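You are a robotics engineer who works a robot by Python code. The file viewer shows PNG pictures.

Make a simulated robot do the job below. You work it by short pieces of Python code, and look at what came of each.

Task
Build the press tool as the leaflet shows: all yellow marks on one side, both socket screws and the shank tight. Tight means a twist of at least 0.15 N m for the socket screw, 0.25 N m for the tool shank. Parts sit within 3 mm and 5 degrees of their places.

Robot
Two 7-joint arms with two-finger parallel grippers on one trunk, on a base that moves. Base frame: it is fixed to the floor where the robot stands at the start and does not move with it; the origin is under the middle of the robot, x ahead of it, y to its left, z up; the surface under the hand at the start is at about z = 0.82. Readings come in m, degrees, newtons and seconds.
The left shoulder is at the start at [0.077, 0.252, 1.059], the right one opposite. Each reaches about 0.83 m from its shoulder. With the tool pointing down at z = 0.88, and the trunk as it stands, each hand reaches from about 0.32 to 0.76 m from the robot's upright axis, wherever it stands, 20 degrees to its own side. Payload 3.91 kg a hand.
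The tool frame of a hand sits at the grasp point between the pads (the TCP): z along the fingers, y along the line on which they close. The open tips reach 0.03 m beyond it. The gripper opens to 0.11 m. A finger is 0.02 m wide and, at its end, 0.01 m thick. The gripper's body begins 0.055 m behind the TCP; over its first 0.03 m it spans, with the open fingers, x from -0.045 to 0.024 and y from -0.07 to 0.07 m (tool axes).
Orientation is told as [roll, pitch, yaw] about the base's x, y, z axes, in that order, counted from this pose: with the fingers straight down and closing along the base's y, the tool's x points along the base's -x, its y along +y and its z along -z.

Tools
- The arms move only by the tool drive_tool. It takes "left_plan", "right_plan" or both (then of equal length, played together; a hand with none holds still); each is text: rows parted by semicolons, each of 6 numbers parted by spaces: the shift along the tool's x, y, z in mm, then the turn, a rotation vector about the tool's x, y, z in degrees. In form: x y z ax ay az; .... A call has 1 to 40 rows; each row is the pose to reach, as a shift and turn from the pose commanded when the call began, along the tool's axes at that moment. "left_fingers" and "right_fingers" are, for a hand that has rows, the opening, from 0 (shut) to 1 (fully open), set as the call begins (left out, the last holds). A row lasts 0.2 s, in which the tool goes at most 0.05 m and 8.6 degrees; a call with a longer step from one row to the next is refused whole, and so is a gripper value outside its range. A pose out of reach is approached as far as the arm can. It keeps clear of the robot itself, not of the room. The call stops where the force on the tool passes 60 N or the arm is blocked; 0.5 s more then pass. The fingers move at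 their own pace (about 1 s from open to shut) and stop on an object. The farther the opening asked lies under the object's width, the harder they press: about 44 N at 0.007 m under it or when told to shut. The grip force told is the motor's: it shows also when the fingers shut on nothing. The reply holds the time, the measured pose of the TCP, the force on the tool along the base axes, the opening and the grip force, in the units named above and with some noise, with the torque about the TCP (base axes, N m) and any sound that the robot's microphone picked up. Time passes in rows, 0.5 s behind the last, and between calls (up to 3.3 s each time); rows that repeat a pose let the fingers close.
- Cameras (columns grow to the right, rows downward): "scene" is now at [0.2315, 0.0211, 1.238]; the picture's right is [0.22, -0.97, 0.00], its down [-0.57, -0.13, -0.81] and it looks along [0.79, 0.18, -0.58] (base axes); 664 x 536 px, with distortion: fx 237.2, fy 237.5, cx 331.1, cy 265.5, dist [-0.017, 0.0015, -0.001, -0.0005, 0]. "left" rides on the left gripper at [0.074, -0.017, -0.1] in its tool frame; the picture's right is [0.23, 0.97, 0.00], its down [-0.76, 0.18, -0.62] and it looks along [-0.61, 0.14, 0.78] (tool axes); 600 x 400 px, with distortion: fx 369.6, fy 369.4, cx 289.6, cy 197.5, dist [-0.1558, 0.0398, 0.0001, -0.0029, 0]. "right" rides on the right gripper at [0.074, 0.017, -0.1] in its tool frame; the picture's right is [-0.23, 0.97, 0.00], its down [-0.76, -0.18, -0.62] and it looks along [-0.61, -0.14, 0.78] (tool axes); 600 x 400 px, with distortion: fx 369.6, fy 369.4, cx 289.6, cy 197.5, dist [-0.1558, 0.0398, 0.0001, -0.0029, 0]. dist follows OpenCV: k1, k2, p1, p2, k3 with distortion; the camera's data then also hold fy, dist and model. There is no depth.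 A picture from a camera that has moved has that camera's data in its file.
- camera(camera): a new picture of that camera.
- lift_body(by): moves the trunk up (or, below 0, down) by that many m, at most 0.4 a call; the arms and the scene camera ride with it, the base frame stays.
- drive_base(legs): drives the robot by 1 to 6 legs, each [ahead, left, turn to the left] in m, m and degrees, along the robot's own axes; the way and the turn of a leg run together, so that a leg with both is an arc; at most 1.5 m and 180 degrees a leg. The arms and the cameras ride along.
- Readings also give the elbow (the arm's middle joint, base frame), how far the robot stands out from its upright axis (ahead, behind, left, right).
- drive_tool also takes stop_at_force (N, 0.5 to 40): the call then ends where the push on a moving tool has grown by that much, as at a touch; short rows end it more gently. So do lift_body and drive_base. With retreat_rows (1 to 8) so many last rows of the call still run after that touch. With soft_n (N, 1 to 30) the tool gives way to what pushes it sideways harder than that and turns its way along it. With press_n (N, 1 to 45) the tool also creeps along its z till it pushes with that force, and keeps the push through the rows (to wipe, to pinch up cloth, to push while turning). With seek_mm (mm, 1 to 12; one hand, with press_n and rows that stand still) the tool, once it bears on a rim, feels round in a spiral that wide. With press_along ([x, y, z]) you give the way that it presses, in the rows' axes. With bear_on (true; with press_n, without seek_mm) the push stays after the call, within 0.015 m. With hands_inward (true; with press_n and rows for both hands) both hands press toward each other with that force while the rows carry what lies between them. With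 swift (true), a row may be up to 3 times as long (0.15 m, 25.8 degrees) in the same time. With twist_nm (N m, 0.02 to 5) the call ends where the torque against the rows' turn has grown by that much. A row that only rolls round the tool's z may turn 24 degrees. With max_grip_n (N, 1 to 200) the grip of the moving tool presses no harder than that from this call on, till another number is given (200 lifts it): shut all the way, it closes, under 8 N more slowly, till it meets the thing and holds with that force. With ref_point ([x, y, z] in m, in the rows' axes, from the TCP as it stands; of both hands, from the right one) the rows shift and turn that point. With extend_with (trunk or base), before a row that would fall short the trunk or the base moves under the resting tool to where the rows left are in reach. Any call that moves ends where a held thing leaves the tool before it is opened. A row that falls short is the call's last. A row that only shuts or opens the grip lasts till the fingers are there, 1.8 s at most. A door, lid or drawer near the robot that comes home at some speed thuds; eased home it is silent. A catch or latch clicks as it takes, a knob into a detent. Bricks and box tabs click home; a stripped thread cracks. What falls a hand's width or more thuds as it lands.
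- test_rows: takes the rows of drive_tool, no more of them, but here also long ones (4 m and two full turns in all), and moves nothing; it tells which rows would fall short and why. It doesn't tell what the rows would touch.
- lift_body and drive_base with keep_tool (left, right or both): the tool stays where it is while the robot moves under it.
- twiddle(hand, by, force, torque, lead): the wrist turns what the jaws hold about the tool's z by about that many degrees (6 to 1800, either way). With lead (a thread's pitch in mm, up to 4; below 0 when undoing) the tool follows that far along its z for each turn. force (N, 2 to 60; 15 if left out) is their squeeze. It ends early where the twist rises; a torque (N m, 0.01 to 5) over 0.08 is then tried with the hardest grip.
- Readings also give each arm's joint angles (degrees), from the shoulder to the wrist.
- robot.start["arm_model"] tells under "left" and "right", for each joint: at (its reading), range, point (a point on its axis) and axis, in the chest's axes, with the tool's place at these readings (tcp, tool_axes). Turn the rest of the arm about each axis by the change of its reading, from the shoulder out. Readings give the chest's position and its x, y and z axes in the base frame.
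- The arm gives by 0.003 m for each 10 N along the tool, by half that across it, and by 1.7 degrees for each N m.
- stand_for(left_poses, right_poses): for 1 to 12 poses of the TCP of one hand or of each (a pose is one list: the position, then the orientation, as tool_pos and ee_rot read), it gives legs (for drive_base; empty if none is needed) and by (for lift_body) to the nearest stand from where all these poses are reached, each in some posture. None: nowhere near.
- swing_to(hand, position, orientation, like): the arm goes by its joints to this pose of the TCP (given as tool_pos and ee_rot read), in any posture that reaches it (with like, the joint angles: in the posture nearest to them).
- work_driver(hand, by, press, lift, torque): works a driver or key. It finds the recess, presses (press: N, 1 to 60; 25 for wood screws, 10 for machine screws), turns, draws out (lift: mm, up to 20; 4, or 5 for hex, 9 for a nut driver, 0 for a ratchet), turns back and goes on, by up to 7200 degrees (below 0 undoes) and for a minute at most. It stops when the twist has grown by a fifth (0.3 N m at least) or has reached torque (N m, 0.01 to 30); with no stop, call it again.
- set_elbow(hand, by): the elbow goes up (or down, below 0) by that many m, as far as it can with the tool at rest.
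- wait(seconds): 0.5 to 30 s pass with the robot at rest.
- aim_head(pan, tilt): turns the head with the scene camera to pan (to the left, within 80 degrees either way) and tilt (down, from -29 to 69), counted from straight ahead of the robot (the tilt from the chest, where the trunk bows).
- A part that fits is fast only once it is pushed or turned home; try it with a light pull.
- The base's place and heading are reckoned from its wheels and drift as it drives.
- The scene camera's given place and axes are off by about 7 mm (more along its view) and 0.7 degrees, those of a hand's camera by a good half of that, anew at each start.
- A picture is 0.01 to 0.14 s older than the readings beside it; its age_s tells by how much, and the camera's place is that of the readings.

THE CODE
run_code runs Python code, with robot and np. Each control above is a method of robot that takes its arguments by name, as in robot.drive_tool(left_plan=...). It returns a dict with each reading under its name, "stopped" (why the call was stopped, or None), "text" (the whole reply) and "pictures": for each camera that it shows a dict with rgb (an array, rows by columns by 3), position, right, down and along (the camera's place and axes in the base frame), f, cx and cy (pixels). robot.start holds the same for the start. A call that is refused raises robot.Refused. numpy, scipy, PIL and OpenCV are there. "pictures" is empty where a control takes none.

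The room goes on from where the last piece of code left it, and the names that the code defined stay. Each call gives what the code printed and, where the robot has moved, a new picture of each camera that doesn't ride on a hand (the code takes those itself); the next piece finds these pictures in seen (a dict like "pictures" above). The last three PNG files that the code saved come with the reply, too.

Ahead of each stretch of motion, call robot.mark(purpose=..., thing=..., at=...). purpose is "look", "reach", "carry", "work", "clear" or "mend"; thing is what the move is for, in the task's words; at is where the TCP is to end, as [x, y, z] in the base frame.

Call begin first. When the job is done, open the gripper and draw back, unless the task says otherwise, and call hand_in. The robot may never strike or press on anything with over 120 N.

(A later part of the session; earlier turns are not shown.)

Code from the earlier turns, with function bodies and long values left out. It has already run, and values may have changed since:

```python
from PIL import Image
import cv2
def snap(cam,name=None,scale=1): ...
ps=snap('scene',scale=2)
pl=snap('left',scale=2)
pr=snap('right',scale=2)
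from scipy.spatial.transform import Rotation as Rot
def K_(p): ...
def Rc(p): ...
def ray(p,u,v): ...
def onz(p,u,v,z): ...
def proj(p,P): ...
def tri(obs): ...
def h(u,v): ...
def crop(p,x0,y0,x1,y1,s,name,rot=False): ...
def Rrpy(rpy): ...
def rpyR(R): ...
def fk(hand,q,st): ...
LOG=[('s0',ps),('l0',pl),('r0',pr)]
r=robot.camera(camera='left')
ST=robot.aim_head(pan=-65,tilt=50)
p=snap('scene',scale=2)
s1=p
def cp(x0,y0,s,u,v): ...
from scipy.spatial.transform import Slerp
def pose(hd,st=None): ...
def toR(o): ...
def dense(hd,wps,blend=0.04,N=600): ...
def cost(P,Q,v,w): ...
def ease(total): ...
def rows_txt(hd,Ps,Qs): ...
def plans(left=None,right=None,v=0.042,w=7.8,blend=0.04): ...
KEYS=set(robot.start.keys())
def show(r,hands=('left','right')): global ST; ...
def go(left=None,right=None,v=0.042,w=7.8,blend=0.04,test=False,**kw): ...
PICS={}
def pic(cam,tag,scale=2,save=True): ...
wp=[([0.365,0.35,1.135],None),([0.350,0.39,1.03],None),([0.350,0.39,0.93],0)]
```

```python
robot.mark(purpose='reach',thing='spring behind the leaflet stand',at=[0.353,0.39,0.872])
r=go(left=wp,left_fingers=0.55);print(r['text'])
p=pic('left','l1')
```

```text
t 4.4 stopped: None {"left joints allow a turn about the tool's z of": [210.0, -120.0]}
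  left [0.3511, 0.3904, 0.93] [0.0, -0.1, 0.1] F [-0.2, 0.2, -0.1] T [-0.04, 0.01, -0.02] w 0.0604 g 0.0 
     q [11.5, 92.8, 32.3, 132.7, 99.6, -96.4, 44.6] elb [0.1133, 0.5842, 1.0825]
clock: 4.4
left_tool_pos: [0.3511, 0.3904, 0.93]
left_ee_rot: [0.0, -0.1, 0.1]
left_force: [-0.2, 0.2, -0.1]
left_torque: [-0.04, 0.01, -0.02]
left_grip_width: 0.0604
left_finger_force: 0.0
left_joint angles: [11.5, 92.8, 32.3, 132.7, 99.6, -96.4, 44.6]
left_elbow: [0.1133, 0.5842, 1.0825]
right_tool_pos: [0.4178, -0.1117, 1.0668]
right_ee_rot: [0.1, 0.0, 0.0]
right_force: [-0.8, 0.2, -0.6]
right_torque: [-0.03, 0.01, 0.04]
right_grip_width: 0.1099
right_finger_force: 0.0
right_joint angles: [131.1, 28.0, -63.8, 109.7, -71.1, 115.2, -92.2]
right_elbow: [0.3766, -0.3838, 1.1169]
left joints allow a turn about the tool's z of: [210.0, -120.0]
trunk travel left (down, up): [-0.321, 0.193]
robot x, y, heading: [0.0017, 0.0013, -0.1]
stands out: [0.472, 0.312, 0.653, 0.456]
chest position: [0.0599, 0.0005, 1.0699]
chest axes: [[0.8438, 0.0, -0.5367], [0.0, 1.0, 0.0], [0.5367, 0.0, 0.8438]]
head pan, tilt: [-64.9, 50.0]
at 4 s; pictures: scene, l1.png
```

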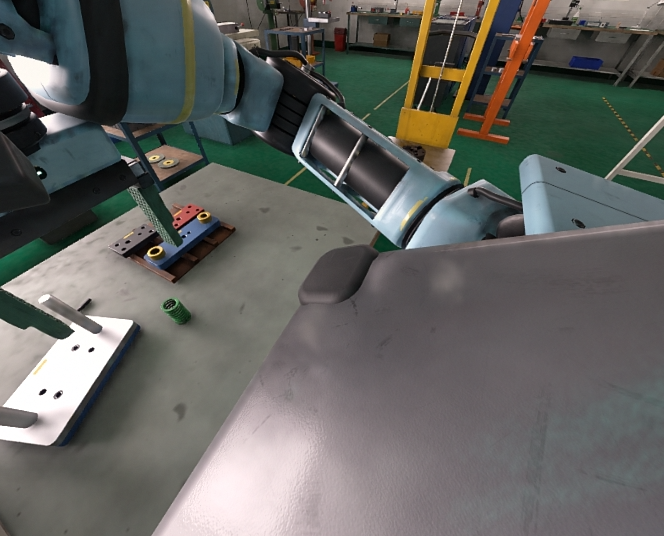

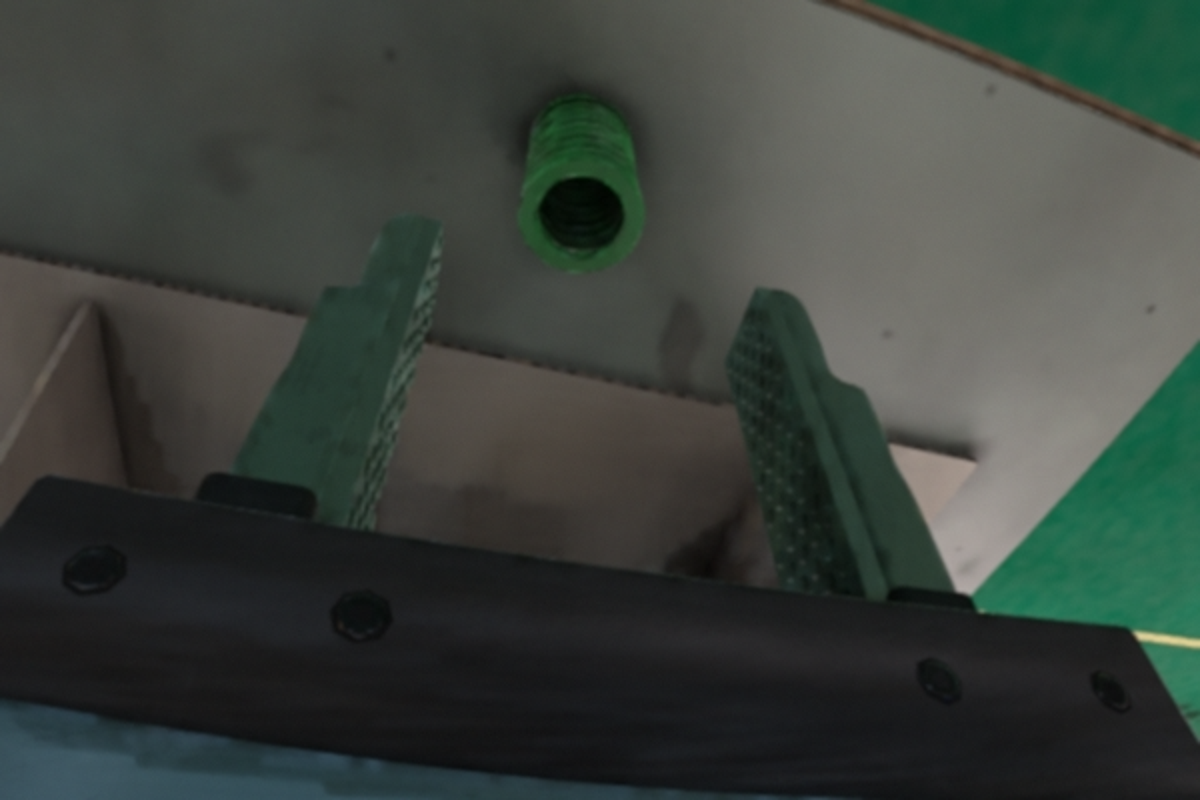

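```python
l1=p
print('stand corner',tri([(pl,*h(1067,88)),(l1,*h(977,462))]))
for z in (.85,.855,.86,.865): print(z,onz(l1,*h(582,217),z),np.linalg.norm(onz(l1,*h(518,215),z)-onz(l1,*h(646,215),z)))
for z in (.81,.815,.82): print(z,onz(l1,*h(580,95),z))
print(tri([(l1,*h(582,217)),(ps,*cp(100,355,10,280,248))]))
P,Q=pose('left')
for sx in (1,-1):
  for sy in (-1,1): print(sx,sy,proj(l1,P+Q@[.01*sx,.0302*sy,.03])*2+.5)
print(Q.T@(l1['position']-P),Q.T@Rc(l1))
```

```text
stand corner (array([0.4319, 0.573 , 0.8287]), [array([0.3, 0. ]), array([-0.4, -0.1])])
0.85 [0.3593 0.3939 0.85  ] 0.03381141750698242
0.855 [0.3571 0.3933 0.855 ] 0.03287533175097517
0.86 [0.3548 0.3928 0.86  ] 0.031939245994967926
0.865 [0.3525 0.3922 0.865 ] 0.03100316023896062
0.81 [0.3392 0.3887 0.81  ]
0.815 [0.3378 0.3884 0.815 ]
0.82 [0.3364 0.388  0.82  ]
(array([0.3535, 0.3925, 0.8617]), [array([ 0.1, -1. ]), array([ 0.1, -0.3])])
1 -1 [[432.672  208.1737]]
1 1 [[732.3949 271.4548]]
-1 -1 [[421.6841 296.0205]]
-1 1 [[700.8807 350.2434]]
[ 0.0735 -0.0164 -0.1007] [[ 0.2268 -0.7611 -0.6076]
 [ 0.9739  0.1767  0.1422]
 [-0.0009 -0.624   0.7815]]
at 4 s; pictures: none, as the robot has not moved
```

```python
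def grip(hd,f,n=1,**kw):
    return show(robot.drive_tool(**{hd+'_plan':'; '.join(['0 0 0 0 0 0']*n),hd+'_fingers':f},**kw),[hd])
go(left=[([0.354,0.3925,0.871],0)],v=0.03)
r=grip('left',0,max_grip_n=25)
p=pic('left','l2')
```

```text
t 5.5 stopped: None {"left joints allow a turn about the tool's z of": [210.0, -120.0]}
  left [0.3533, 0.3933, 0.8703] [0.0, -0.1, 0.1] F [-0.6, 0.4, 0.1] T [0.01, 0.04, 0.02] w 0.0604 g 0.1 
     q [6.1, 91.3, 26.0, 133.2, 90.6, -88.9, 43.9] elb [0.1102, 0.5849, 1.065]
t 7.5 stopped: None {'left_mean force': [-0.02, 0.19, -0.15], 'right_mean force': [0.02, 0.14, 0.09], "left joints allow a turn about the tool's z of": [210.0, -120.0]}
  left [0.3543, 0.3933, 0.8712] [0.0, -0.1, 0.1] F [-0.4, 0.4, -0.2] T [-0.03, 0.04, -0.05] w 0.0285 g 21.9 
     q [6.2, 91.3, 26.1, 133.2, 90.7, -89.1, 43.9] elb [0.1102, 0.5849, 1.065]
at 8 s; pictures: scene, l2.png
```

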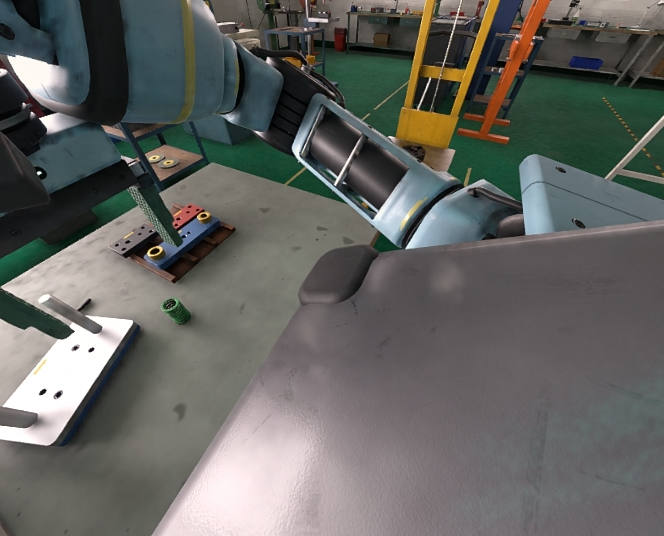

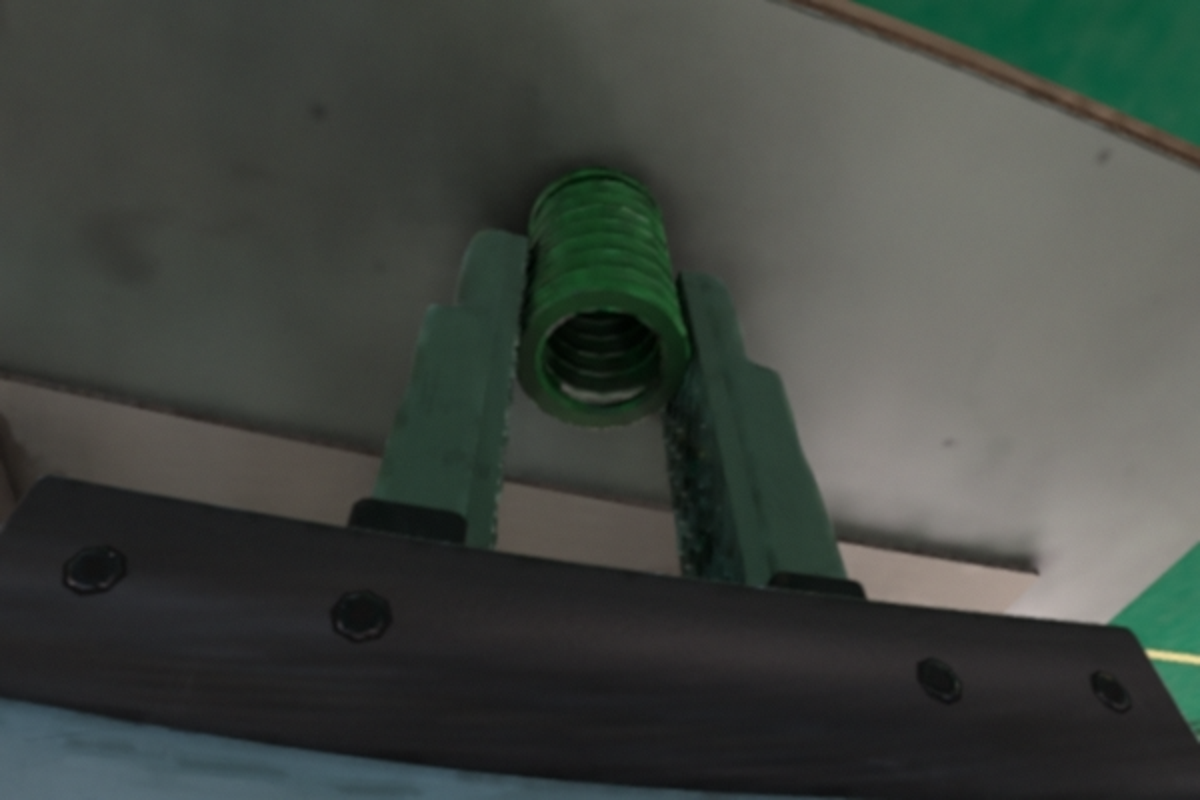

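```python
l2=p
robot.mark(purpose='carry',thing='spring, round the table to the leaflet side',at=[0.88,-0.26,1.05])
go(left=[([0.352,0.39,0.96],None),([0.35,0.27,1.05],0)])
r=show(robot.drive_base(legs=[[-0.15,-0.55,0],[0,-1.178,90]]));print(r['robot x, y, heading'],r['stands out'])
p=pic('left','l3');p=pic('right','r3')
```

```text
t 9.5 stopped: None {"left joints allow a turn about the tool's z of": [240.0, -130.0]}
  left [0.3506, 0.2686, 1.0496] [0.0, 0.2, -0.3] F [-0.4, -0.2, -1.5] T [-0.01, -0.03, 0.03] w 0.0285 g 22.4 
     q [11.1, 122.9, 48.7, 129.7, 128.0, -87.0, 58.0] elb [0.1685, 0.5186, 1.2384]
t 27.8 stopped: stopped in leg 2: the robot was blocked (the scanner: something stands in the base's way); the commanded pose is now the measured one {'stops so far': 1, 'stopped in leg 2': "the robot was blocked (the scanner: something stands in the base's way); the commanded pose is now the measured one"}
  left [0.2476, -0.8969, 1.0493] [0.1, 0.2, 76.9] F [-0.1, -0.5, -0.6] T [-0.02, -0.02, 0.01] w 0.0285 g 22.3 
     q [11.1, 122.8, 48.7, 129.7, 128.0, -87.1, 58.0] elb [-0.0341, -1.02, 1.2371]
  right [0.6347, -0.9143, 1.067] [-0.1, 0.0, 77.2] F [0.5, 0.2, -0.3] T [-0.02, 0.01, 0.01] w 0.1099 g 0.1 
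     q [131.0, 28.0, -63.8, 109.7, -71.1, 115.1, -92.2] elb [0.8911, -1.0107, 1.1163]
[0.4367, -1.2991, 77.2] [0.472, 0.312, 0.595, 0.456]
at 28 s; pictures: scene, l3.png, r3.png
```

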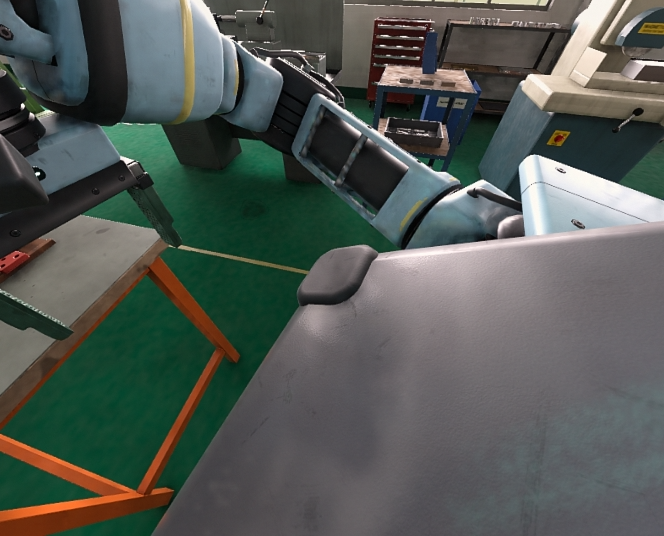

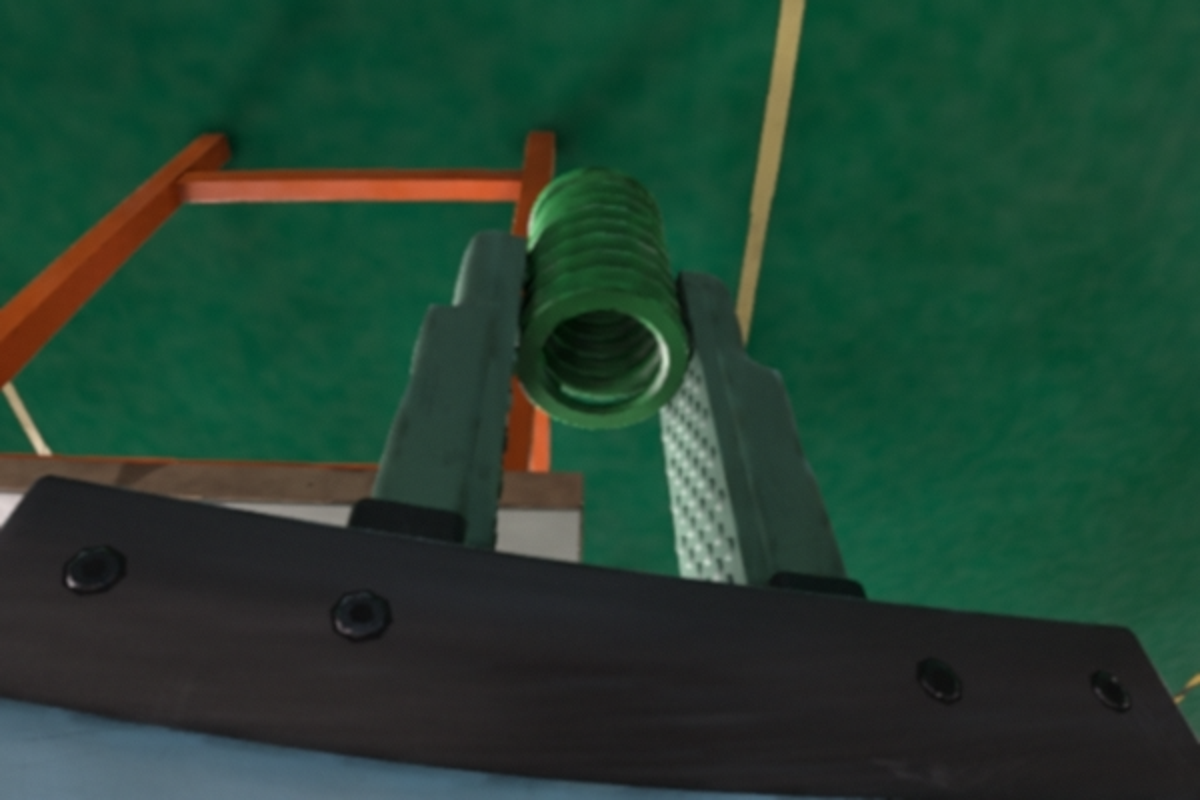

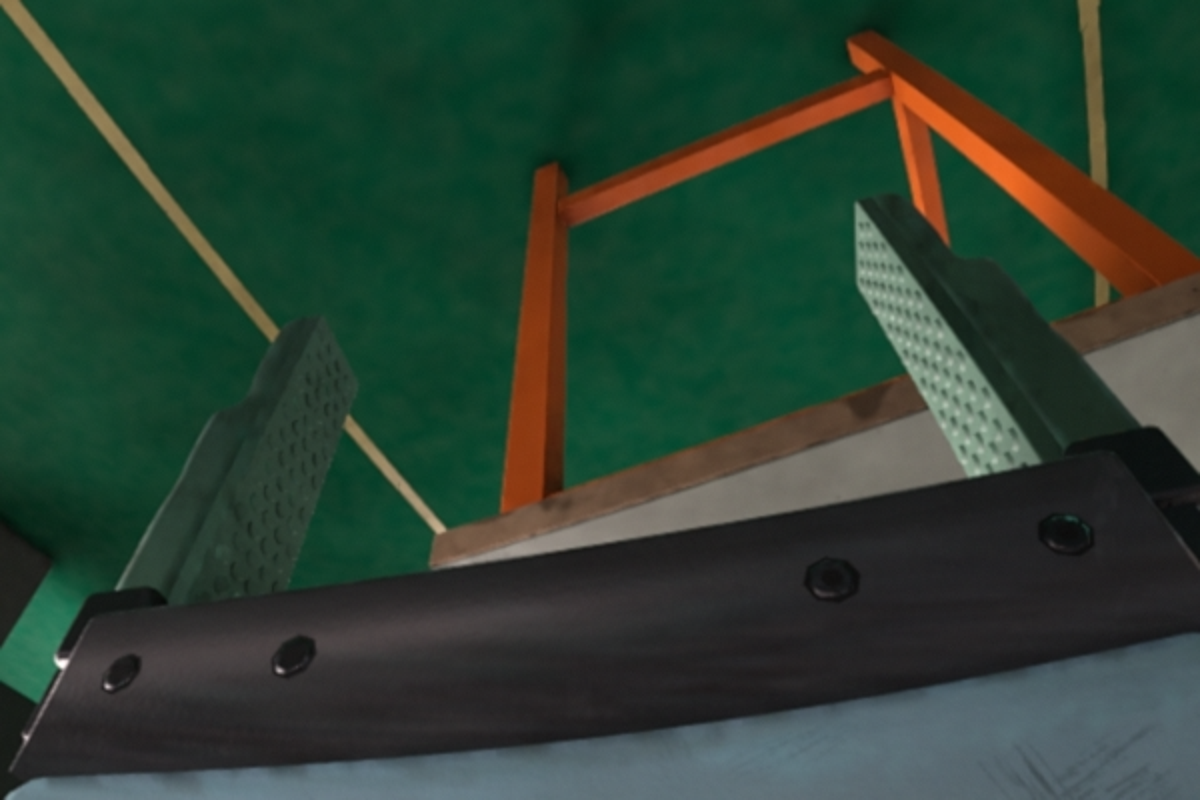

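```python
print(r['text'])
s3=pic('scene','s3',save=False)
def ortho(p,x0,x1,y0,y1,z,res,interp=cv2.INTER_CUBIC):
    xs=np.arange(x1,x0,-res);ys=np.arange(y1,y0,-res)
    X,Y=np.meshgrid(xs,ys,indexing='ij');P=np.stack([X,Y,np.full_like(X,z)],-1).reshape(-1,3)
    Qc=(P-np.array(p['position']))@Rc(p);bad=(Qc[:,2]<=0.01)|(np.hypot(Qc[:,0],Qc[:,1])>2*Qc[:,2])
    uv=proj(p,P).astype(np.float32);uv[bad]=-10
    return cv2.remap(p['rgb'],uv[:,0].reshape(X.shape),uv[:,1].reshape(X.shape),interp)
def proj(p,P):
    P=np.atleast_2d(np.array(P,float));Q=(P-np.array(p['position']))@Rc(p)
    x=Q[:,0]/Q[:,2];y=Q[:,1]/Q[:,2];r2=x*x+y*y;k1,k2,p1,p2,k3=p['dist'];d=1+k1*r2+k2*r2*r2
    return np.stack([p['f']*(x*d+2*p1*x*y+p2*(r2+2*x*x))+p['cx'],p['fy']*(y*d+p1*(r2+2*y*y)+2*p2*x*y)+p['cy']],1)
ims=[]
for q in (s1,s3):
    im=ortho(q,-0.5,2.5,-2.6,0.2,0,0.005).copy()
    f=lambda x,y:(int((0.2-y)/.005),int((2.5-x)/.005))
    cv2.circle(im,f(.437,-1.299),62,(255,0,0),2);cv2.rectangle(im,f(.27,-.6),f(.9,.2),(255,255,0),1);ims.append(im)
Image.fromarray(np.hstack(ims)).save('a.png')
```

```text
clock: 27.8
left_tool_pos: [0.2476, -0.8969, 1.0493]
left_ee_rot: [0.1, 0.2, 76.9]
left_force: [-0.1, -0.5, -0.6]
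left_torque: [-0.02, -0.02, 0.01]
left_grip_width: 0.0285
left_finger_force: 22.3
left_joint angles: [11.1, 122.8, 48.7, 129.7, 128.0, -87.1, 58.0]
left_elbow: [-0.0341, -1.02, 1.2371]
right_tool_pos: [0.6347, -0.9143, 1.067]
right_ee_rot: [-0.1, 0.0, 77.2]
right_force: [0.5, 0.2, -0.3]
right_torque: [-0.02, 0.01, 0.01]
right_grip_width: 0.1099
right_finger_force: 0.1
right_joint angles: [131.0, 28.0, -63.8, 109.7, -71.1, 115.1, -92.2]
right_elbow: [0.8911, -1.0107, 1.1163]
trunk travel left (down, up): [-0.322, 0.193]
robot x, y, heading: [0.4367, -1.2991, 77.2]
stands out: [0.472, 0.312, 0.595, 0.456]
chest position: [0.4469, -1.2378, 1.0687]
chest axes: [[0.186, 0.8231, -0.5365], [-0.9754, 0.2205, 0.0], [0.1183, 0.5233, 0.8439]]
head pan, tilt: [-64.9, 50.0]
stops so far: 1
stopped in leg 2: the robot was blocked (the scanner: something stands in the base's way); the commanded pose is now the measured one
at 28 s; pictures: a.png
```

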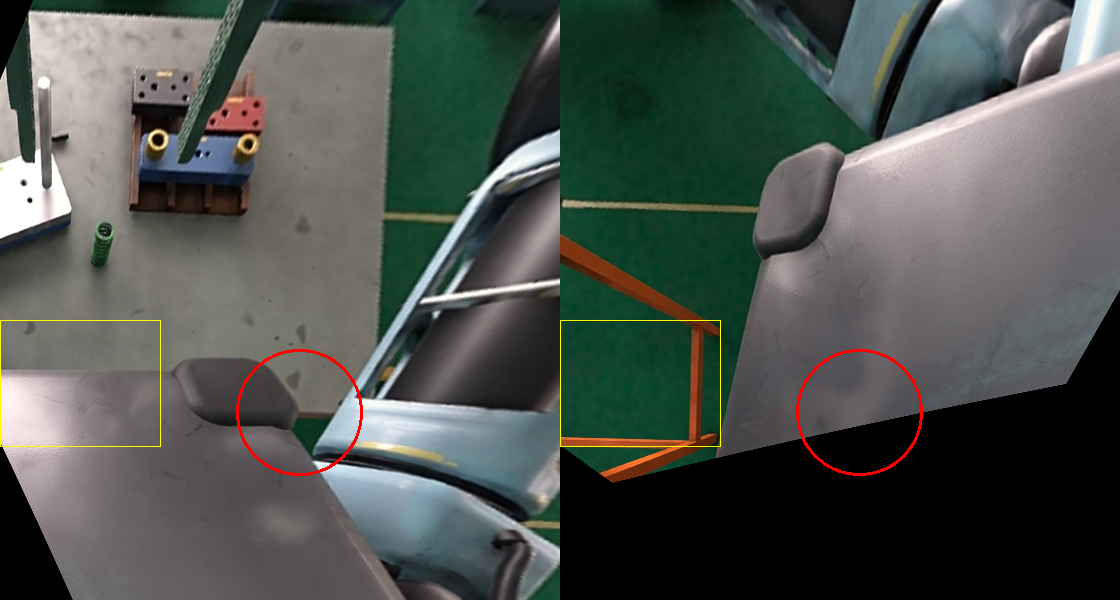

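```python
crop(s1,290,90,480,260,6,'a')
for uv in [(733,410),(680,395)]: print(onz(s1,*h(*uv),0.0),onz(s1,*h(*uv),0.08))
for z in (.3,.4,.5): print(z,[onz(s1,*h(*uv),z) for uv in [(895,345),(910,298),(780,273),(795,277),(900,295)]])
```

```text
[ 0.6218 -1.7382  0.    ] [ 0.5924 -1.6287  0.08  ]
[ 0.8708 -1.7429  0.    ] [ 0.825  -1.6331  0.08  ]
0.3 [array([ 0.0926, -1.9791,  0.3   ]), array([ 0.0866, -2.4243,  0.3   ]), array([ 0.671 , -2.4321,  0.3   ]), array([ 0.5959, -2.4186,  0.3   ]), array([ 0.13  , -2.4357,  0.3   ])]
0.4 [array([ 0.1016, -1.7712,  0.4   ]), array([ 0.0962, -2.1678,  0.4   ]), array([ 0.6168, -2.1747,  0.4   ]), array([ 0.5499, -2.1627,  0.4   ]), array([ 0.1349, -2.178 ,  0.4   ])]
0.5 [array([ 0.1105, -1.5633,  0.5   ]), array([ 0.1059, -1.9112,  0.5   ]), array([ 0.5626, -1.9173,  0.5   ]), array([ 0.5039, -1.9068,  0.5   ]), array([ 0.1398, -1.9202,  0.5   ])]
at 28 s; pictures: a.png
```

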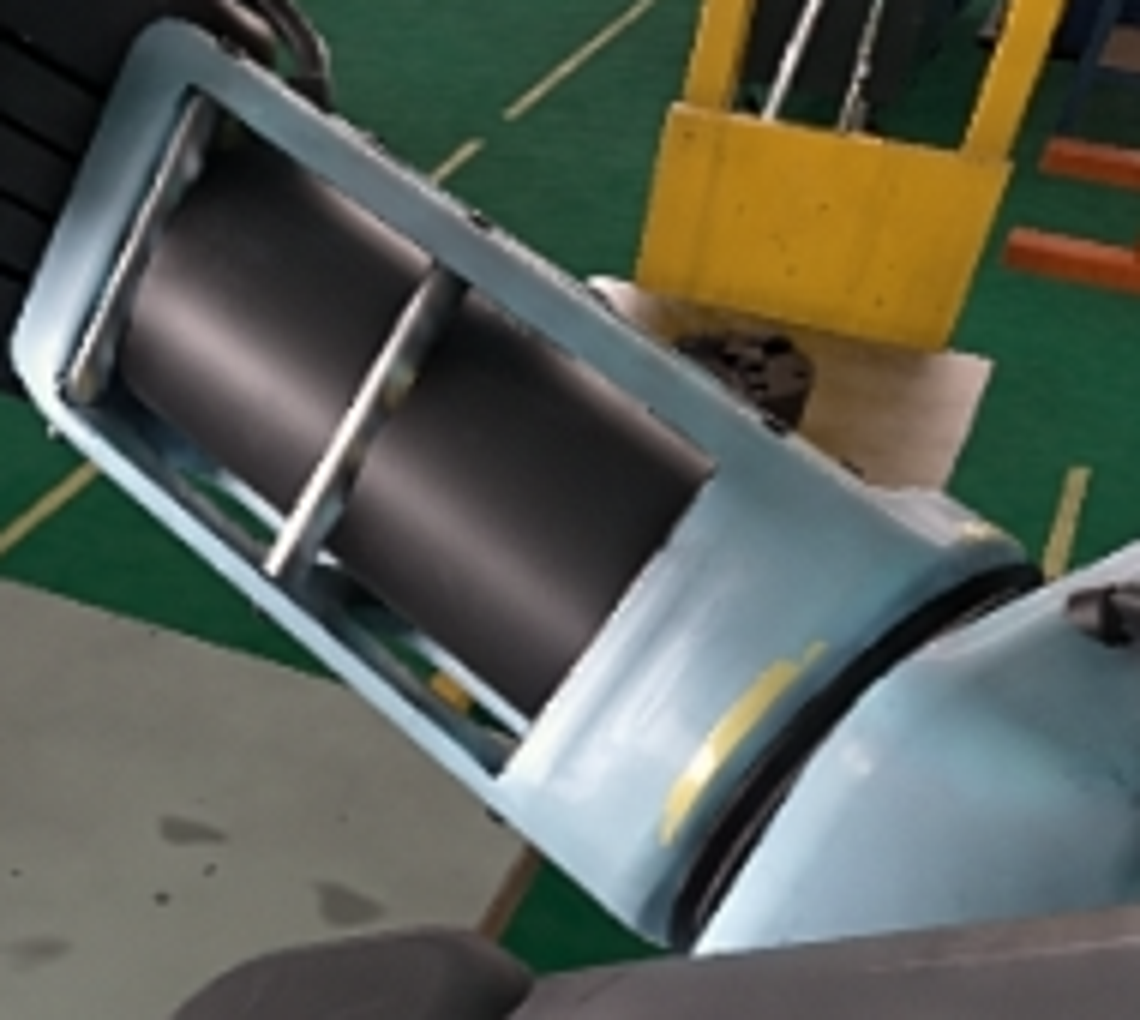

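```python
def sim(x,y,th,legs):
    for a,l,t in legs:
        for i in range(200):
            c,s=np.cos(np.radians(th+t/400)),np.sin(np.radians(th+t/400));x+=(a*c-l*s)/200;y+=(a*s+l*c)/200;th+=t/200
        print(round(x,3),round(y,3),round(th,1))
legs=[[0.21,-0.02,11.3],[0,-0.39,0],[0,-0.77,90],[0.17,-0.6,0]]
sim(*ST['robot x, y, heading'],legs)
robot.mark(purpose='carry',thing='spring, round the table to the leaflet side',at=[0.84,-0.26,1.05])
r=show(robot.drive_base(legs=legs));print(r['robot x, y, heading'],r['stands out'])
if not r['stopped']:
    robot.mark(purpose='look',thing='leaflet and parts',at=list(r['right_tool_pos']))
    ST=robot.aim_head(pan=0,tilt=42)
    p=pic('scene','s4');p=pic('left','l4');p=pic('right','r4')
```

```text
0.483 -1.094 88.5
0.872 -1.104 88.5
1.375 -0.627 178.5
1.221 -0.022 178.5
t 45.0 stopped: None {'stops so far': 1, 'cut short': 'leg 3'}
  left [0.869, -0.2799, 1.0492] [-0.1, 0.3, 178.6] F [0.1, 0.6, -0.4] T [-0.01, 0.0, -0.02] w 0.0285 g 21.7 
     q [11.1, 122.8, 48.7, 129.7, 128.0, -87.1, 58.0] elb [1.045, -0.5317, 1.2364]
  right [0.8084, 0.1026, 1.0663] [0.1, 0.0, 179.0] F [-0.2, 0.8, 0.2] T [-0.03, -0.02, -0.01] w 0.1099 g 0.1 
     q [131.0, 28.0, -63.8, 109.7, -71.1, 115.1, -92.2] elb [0.8544, 0.3743, 1.1153]
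[1.2234, -0.016, 178.9] [0.472, 0.312, 0.594, 0.457]
at 47 s; pictures: scene, s4.png, l4.png, r4.png
```

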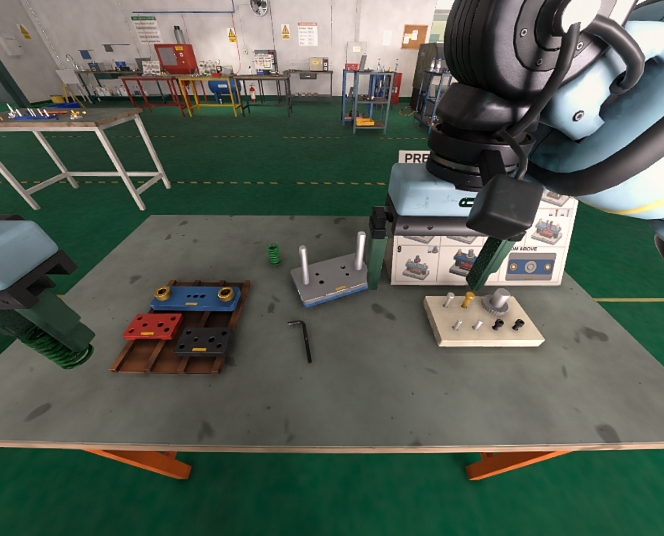

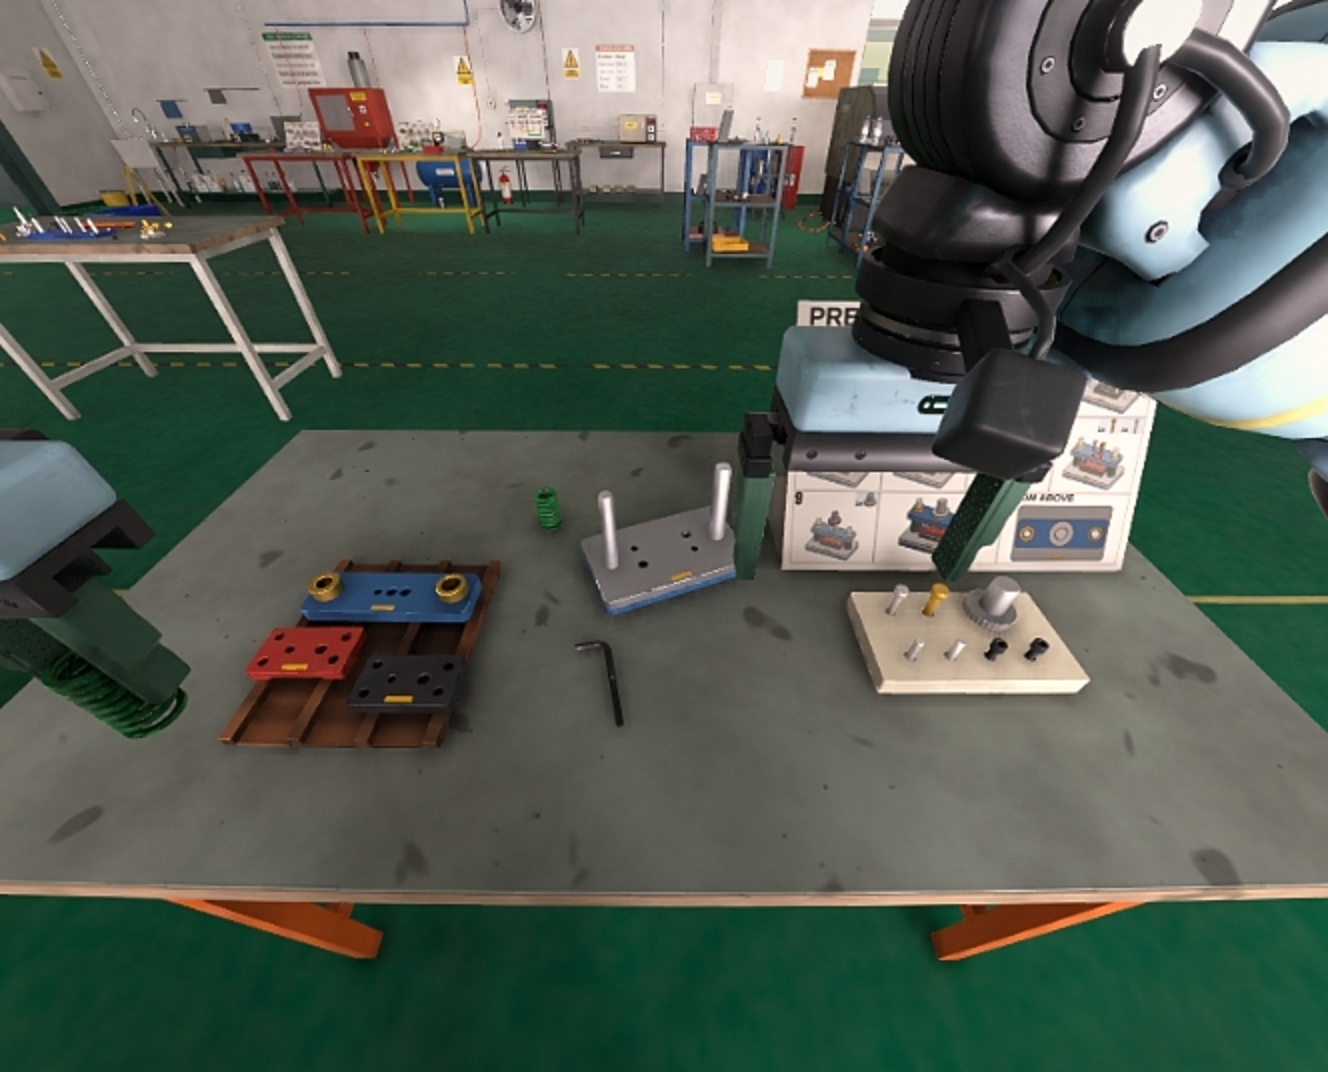

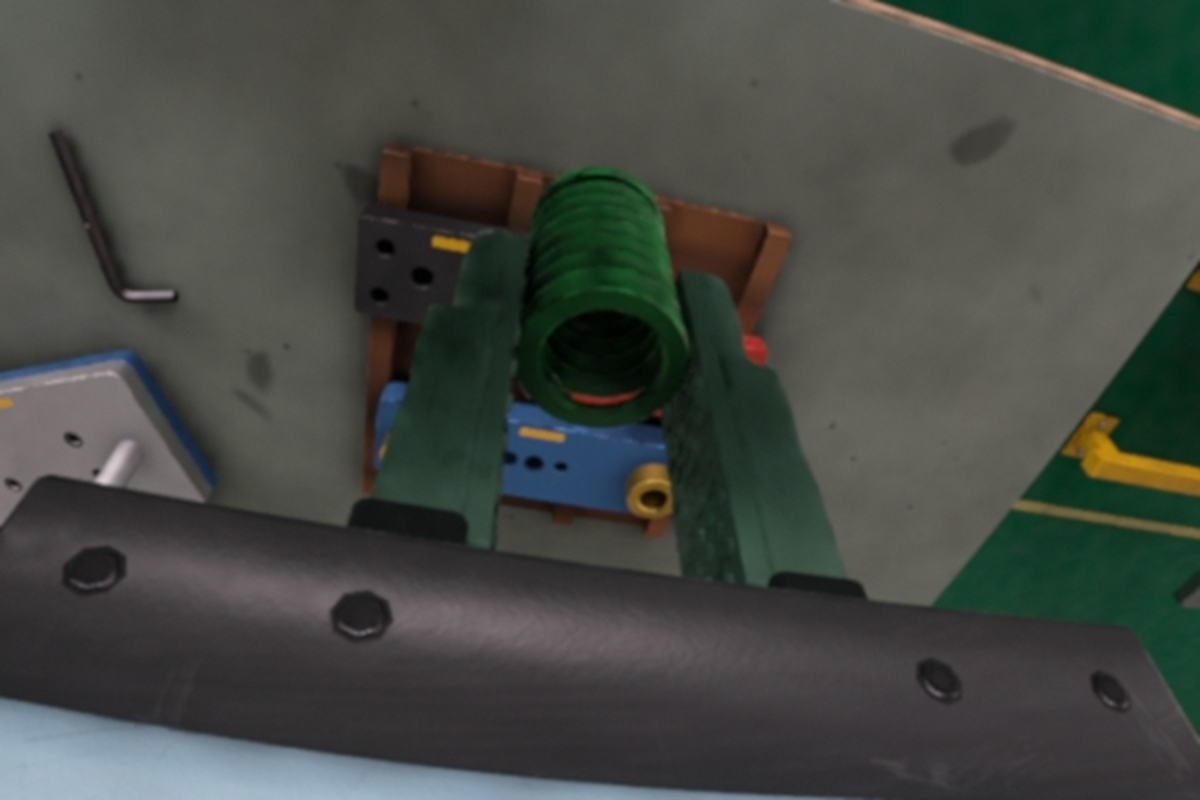

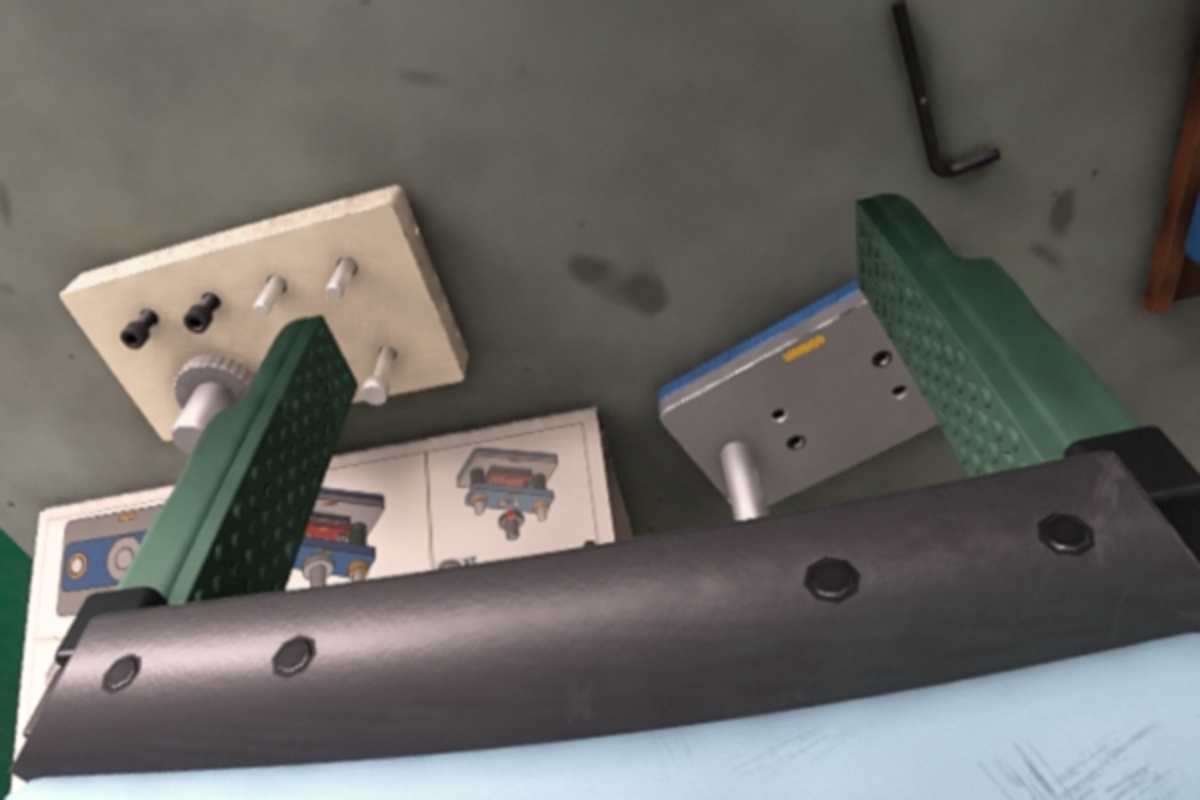

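```python
RAW=ST
bx,by_,bth=RAW['robot x, y, heading']
RW=Rot.from_euler('z',bth,degrees=True).as_matrix();OW=np.array([bx,by_,0])
def toW(P): return RW.T@(np.array(P,float)-OW)
def toB(P): return [round(float(x),4) for x in RW@np.array(P,float)+OW]
def stW(r):
    s={k:v for k,v in r.items() if k!='pictures'}
    for hd in ('left','right'):
        for k in ('_tool_pos','_elbow'): s[hd+k]=toW(r[hd+k])
        for k in ('_force','_torque','_mean force'):
            if hd+k in r: s[hd+k]=np.round(RW.T@np.array(r[hd+k]),2)
        s[hd+'_ee_rot']=np.round(rpyR(RW.T@Rrpy(r[hd+'_ee_rot'])),2)
    s['chest position']=toW(r['chest position']);s['chest axes']=np.array(r['chest axes'])@RW
    return s
def picW(p):
    q=dict(p);q['position']=toW(p['position'])
    for k in ('right','down','along'): q[k]=RW.T@p[k]
    return q
def show(r,hands=('left','right')):
    global ST,RAW
    RAW=r;ST=r=stW(r)
    print('t',r['clock'],'stopped:',r['stopped'],{k:v for k,v in r.items() if k not in KEYS and k!='stops so far'})
    for hd in hands:
        print(' ',hd,r[hd+'_tool_pos'],r[hd+'_ee_rot'],'F',r[hd+'_force'],'T',r[hd+'_torque'],'w',r[hd+'_grip_width'],'g',r[hd+'_finger_force'],'\n     q',r[hd+'_joint angles'],'elb',r[hd+'_elbow'],'base',r['robot x, y, heading'],'chest',r['chest position'])
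    return r
def pic(cam,tag,scale=2,save=True,n=4):
    L=[robot.camera(camera=cam)['pictures'][cam] for i in range(n)]
    p=picW(L[-1]);p['rgb']=np.mean([l['rgb'] for l in L],0).round().astype(np.uint8);p['cam']=cam;p['st']=ST;p['tag']=tag
    PICS[tag]=p
    if save: Image.fromarray(p['rgb']).resize((p['rgb'].shape[1]*scale,p['rgb'].shape[0]*scale),Image.BICUBIC).save(tag+'.png')
    return p
def mark(purpose,thing,at): robot.mark(purpose=purpose,thing=thing,at=toB(at))
OLD=PICS;PICS={}
show(RAW)
s4=pic('scene','s4',save=False);l4=pic('left','l4',save=False);r4=pic('right','r4',save=False)
a=robot.camera(camera='right')['pictures']['right']['rgb'].astype(float);print('noise',np.std(a-r4['rgb']))
print('leaflet BL',tri([(s4,*h(782,569)),(r4,*h(597,407))]),'BR',tri([(s4,*h(1122,571)),(r4,*h(41,510))]))
print('key end',tri([(s4,*h(619,723)),(r4,*h(898,6)),(l4,*h(57,135))]))
print('key short',tri([(s4,*h(578,647)),(r4,*h(996,155)),(l4,*h(175,296))]))
print('dowel1',tri([(s4,*h(920,643)),(r4,*h(334,290))]),'dowel2',tri([(s4,*h(962,642)),(r4,*h(261,309))]))
print('hole',tri([(s4,*h(643,564)),(r4,*h(881,359)),(l4,*h(73,439))]))
for n,uv,z in [('spr2',(546,492),.861),('pilL',(612,564),.845),('pilR',(717,536),.845),('black',(410,678),.85),('red',(305,648),.845),('blue',(392,592),.85),('edge',(664,890),.82)]: print(n,onz(s4,*h(*uv),z))
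crop(s4,380,180,590,360,6,'a')
```

```text
t 46.7 stopped: None {}
  left [0.3496 0.2717 1.0483] [-0.1  0.3 -0.3] F [ 0.4  -0.09 -1.1 ] T [ 0.02  0.01 -0.01] w 0.0285 g 22.3 
     q [11.1, 122.8, 48.7, 129.7, 128.0, -87.1, 58.0] elb [0.1694 0.5184 1.2388] base [1.2234, -0.0162, 178.9] chest [0.0613 0.0005 1.0691]
  right [ 0.4181 -0.1106  1.0686] [0.  0.  0.1] F [ 0.32 -0.99  0.1 ] T [-0.02 -0.    0.  ] w 0.1099 g 0.1 
     q [131.0, 28.0, -63.8, 109.7, -71.1, 115.1, -92.2] elb [ 0.3764 -0.3833  1.1153] base [1.2234, -0.0162, 178.9] chest [0.0613 0.0005 1.0691]
noise 1.3657811744151989
leaflet BL (array([ 0.6584, -0.1545,  0.7765]), [array([-0.5, -0.7]), array([-1. , -1.2])]) BR (array([ 0.6438, -0.5985,  0.7929]), [array([ 3.3, -2.6]), array([ 4.1, -4.7])])
key end (array([0.428 , 0.0373, 0.8209]), [array([ 1.4, -0.6]), array([ 2. , -0.9]), array([ 1.2, -0.4])])
key short (array([0.5095, 0.0872, 0.8193]), [array([-0.1, -0.9]), array([-0.4, -0.9]), array([ 0.2, -0.7])])
dowel1 (array([ 0.5203, -0.2758,  0.8038]), [array([1.5, 0.5]), array([2.6, 0.5])]) dowel2 (array([ 0.5206, -0.3222,  0.8051]), [array([2.3, 0.4]), array([3.6, 0.1])])
hole (array([0.6103, 0.0215, 0.8391]), [array([ 0.8, -1.7]), array([ 0.8, -1.9]), array([ 1. , -1.6])])
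spr2 [0.7107 0.1492 0.861 ]
pilL [0.5992 0.0576 0.845 ]
pilR [ 0.6453 -0.064   0.845 ]
black [0.4536 0.2259 0.85  ]
red [0.4877 0.3422 0.845 ]
blue [0.5536 0.2841 0.85  ]
edge [0.3053 0.0001 0.82  ]
at 47 s; pictures: a.png
```

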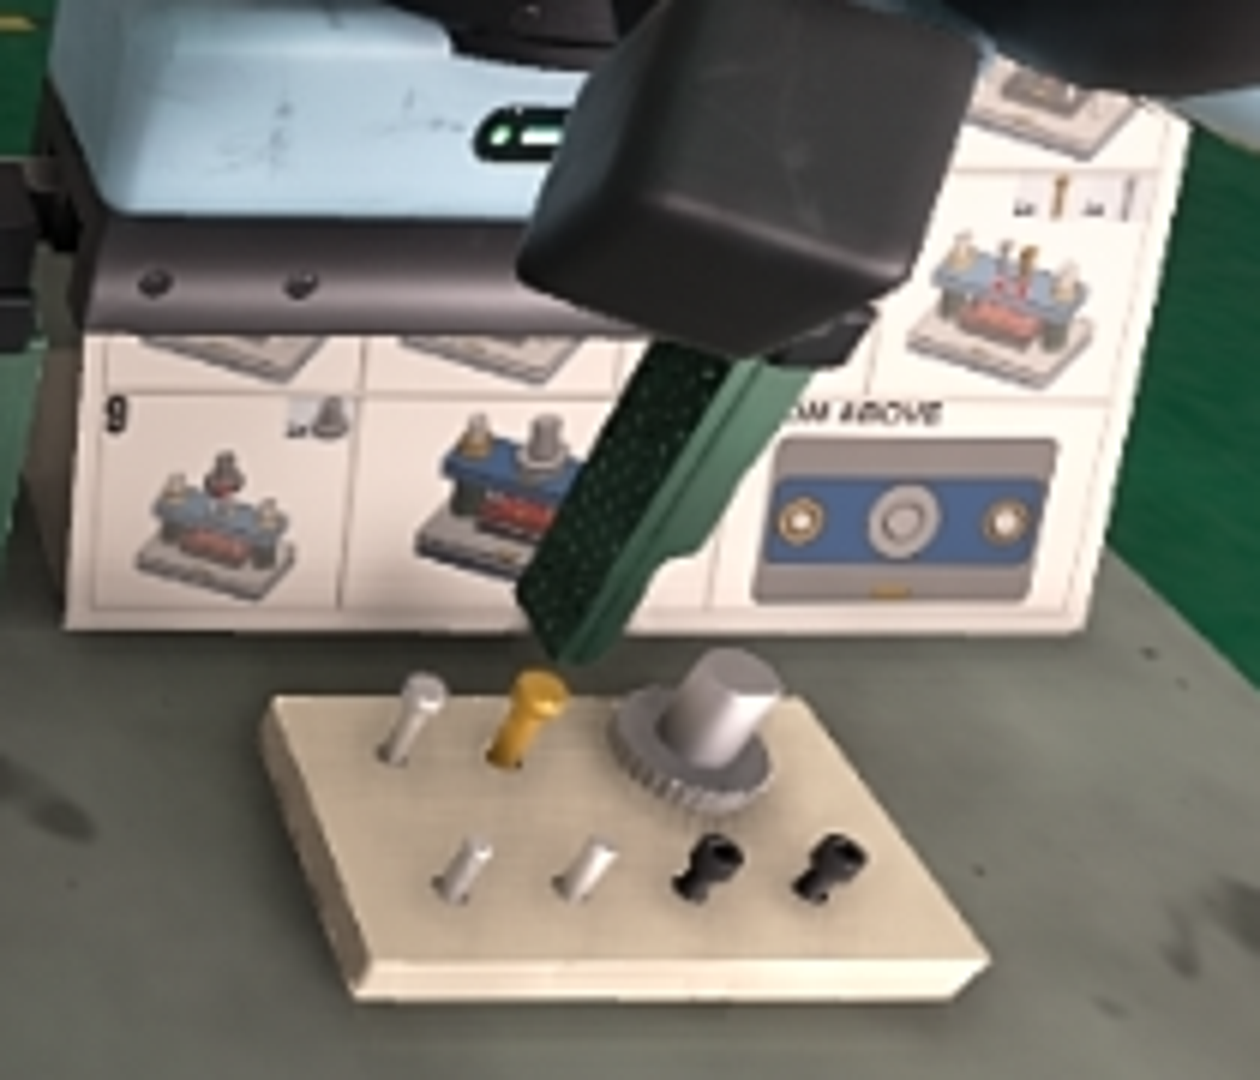

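```python
for t in ('l1','l2','l3','l4'):
    p=OLD[t];P,Q=pose('left',p['st']);f=fk('left',p['st']['left_joint angles'],p['st']);print(t,p['position'],Q.T@(p['position']-P),Q.T@(p['position']-f[0]),Rot.from_matrix(Q.T@Rc(p)).as_rotvec(degrees=True),Rot.from_matrix(f[1].T@Rc(p)).as_rotvec(degrees=True))
pr['st']=robot.start
for p in (pr,OLD['r3'],OLD['r4'],r4):
    P,Q=pose('right',p['st']);f=fk('right',p['st']['right_joint angles'],p['st']);print(p['position'],Q.T@(p['position']-P),Q.T@(p['position']-f[0]),Rot.from_matrix(Q.T@Rc(p)).as_rotvec(degrees=True),Rot.from_matrix(f[1].T@Rc(p)).as_rotvec(degrees=True))
def pB(P,o): return toB(P)+[round(float(x),2) for x in rpyR(RW@toR(o))]
print(robot.stand_for(left_poses=[pB([.715,.15,.87],0),pB([.65,-.065,1.0],20),pB([.65,-.065,.88],20)],right_poses=[pB([.63,.03,.88],20),pB([.63,.03,1.03],20)])['text'])
```

```text
l1 [0.2775 0.3739 1.0306] [ 0.0735 -0.0164 -0.1007] [ 0.0727 -0.0175 -0.1007] [-32.5875 -25.8018  73.7937] [-32.6181 -25.7701  73.8059]
l2 [0.2801 0.3765 0.9717] [ 0.0741 -0.0167 -0.1006] [ 0.0725 -0.0176 -0.1005] [-32.4425 -25.7093  73.7759] [-32.463  -25.8094  73.7817]
l3 [ 0.2476 -0.9725  1.1506] [ 0.074  -0.017  -0.1011] [ 0.0736 -0.0175 -0.1024] [-32.4279 -25.8529  73.8758] [-32.6108 -25.9676  73.8792]
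l4 [ 0.9424 -0.2656  1.149 ] [ 0.0739 -0.0175 -0.1003] [ 0.0737 -0.0165 -0.1003] [-32.5601 -25.7054  73.8788] [-32.5158 -25.8487  73.8154]
[ 0.345  -0.0936  1.1683] [ 0.0729  0.0183 -0.1016] [ 0.072   0.018  -0.1004] [-27.3273 -34.6478  98.7331] [-27.402  -34.53    98.7255]
[ 0.6027 -0.9826  1.169 ] [ 0.0737  0.0159 -0.102 ] [ 0.0738  0.0157 -0.1029] [-27.5589 -34.3772  98.8149] [-27.482  -34.5924  98.7422]
[0.8819 0.0831 1.17  ] [ 0.0747  0.018  -0.1014] [ 0.0751  0.0184 -0.1035] [-27.4219 -34.435   98.8385] [-27.4473 -34.5198  98.6763]
[ 0.3433 -0.0927  1.17  ] [ 0.0747  0.018  -0.1014] [ 0.0751  0.0184 -0.1035] [-27.4219 -34.435   98.8385] [-27.4473 -34.5198  98.6763]
legs: [[0.225, -0.075, 0.0]]
by: 0.0
at 47 s; pictures: scene
```

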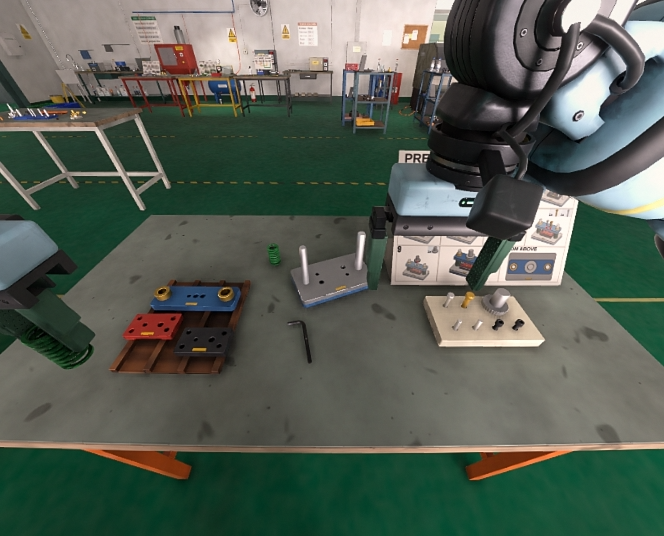

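```python
mark('carry','spring, up to the table',[0.43,0.27,1.05])
r=robot.drive_base(legs=[[0.08,0,0]],stop_at_force=15)
print(r['stopped'],r['robot x, y, heading'])
bx,by_,bth=r['robot x, y, heading']
RW=Rot.from_euler('z',bth,degrees=True).as_matrix();OW=np.array([bx,by_,0])
def orth(M):
    U,_,V=np.linalg.svd(M);return U@V
MC={'left':orth(np.array([[.228,.9737,0],[-.7611,.1783,-.6236],[-.6072,.1422,.7817]]).T),'right':orth(np.array([[-.228,.9737,0],[-.7611,-.1783,-.6236],[-.6072,-.1422,.7817]]).T)}
TC={'left':np.array([.0738,-.0173,-.1003]),'right':np.array([.0738,.0173,-.1003])}
HIST=[]
def show(r,hands=('left','right')):
    global ST,RAW
    RAW=r;ST=r=stW(r)
    for hd in ('left','right'):
        p=picW(robot.camera(camera=hd)['pictures'][hd]);Q=orth(Rc(p))@MC[hd].T;P=p['position']-Q@TC[hd]
        r[hd+'_read']=(r[hd+'_tool_pos'],r[hd+'_ee_rot']);r[hd+'_tool_pos']=P;r[hd+'_ee_rot']=np.round(rpyR(Q),3)
    HIST.append(r)
    print('t',r['clock'],'stopped:',r['stopped'],{k:v for k,v in r.items() if k not in KEYS and k!='stops so far' and not k.endswith('_read')})
    for hd in hands:
        print(' ',hd,r[hd+'_tool_pos'],r[hd+'_ee_rot'].round(2),'(read',r[hd+'_read'][0],') F',r[hd+'_force'],'T',r[hd+'_torque'],'w',r[hd+'_grip_width'],'g',r[hd+'_finger_force'],'\n     q',r[hd+'_joint angles'],'elb',r[hd+'_elbow'].round(2),'chest',r['chest position'].round(3))
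    return r
show(r)
OLD.update({'p_'+k:v for k,v in PICS.items()});PICS={}
s5=pic('scene','s5',save=False);l5=pic('left','l5');r5=pic('right','r5')
go(right=[([0.39,-0.29,1.06],[0,-32,-5])],test=True)
```

```text
None [1.1426, -0.0161, 178.6]
t 48.8 stopped: None {}
  left [0.3489 0.2713 1.0494] [-0.06  0.42 -0.04] (read [0.3492 0.2721 1.0485] ) F [-0.19 -0.3  -0.3 ] T [-0.    0.07  0.  ] w 0.0285 g 22.3 
     q [11.1, 122.8, 48.7, 129.7, 128.0, -87.1, 57.9] elb [0.17 0.52 1.24] chest [ 0.061 -0.     1.068]
  right [ 0.4177 -0.1096  1.0671] [-0.04  0.14  0.29] (read [ 0.4193 -0.1096  1.0675] ) F [-0.09 -0.4  -0.8 ] T [ 0.04 -0.01 -0.01] w 0.1099 g 0.0 
     q [131.0, 28.0, -63.8, 109.7, -71.1, 115.1, -92.2] elb [ 0.38 -0.38  1.12] chest [ 0.061 -0.     1.068]
[7] every row is in reach
at 49 s; pictures: scene, l5.png, r5.png
```

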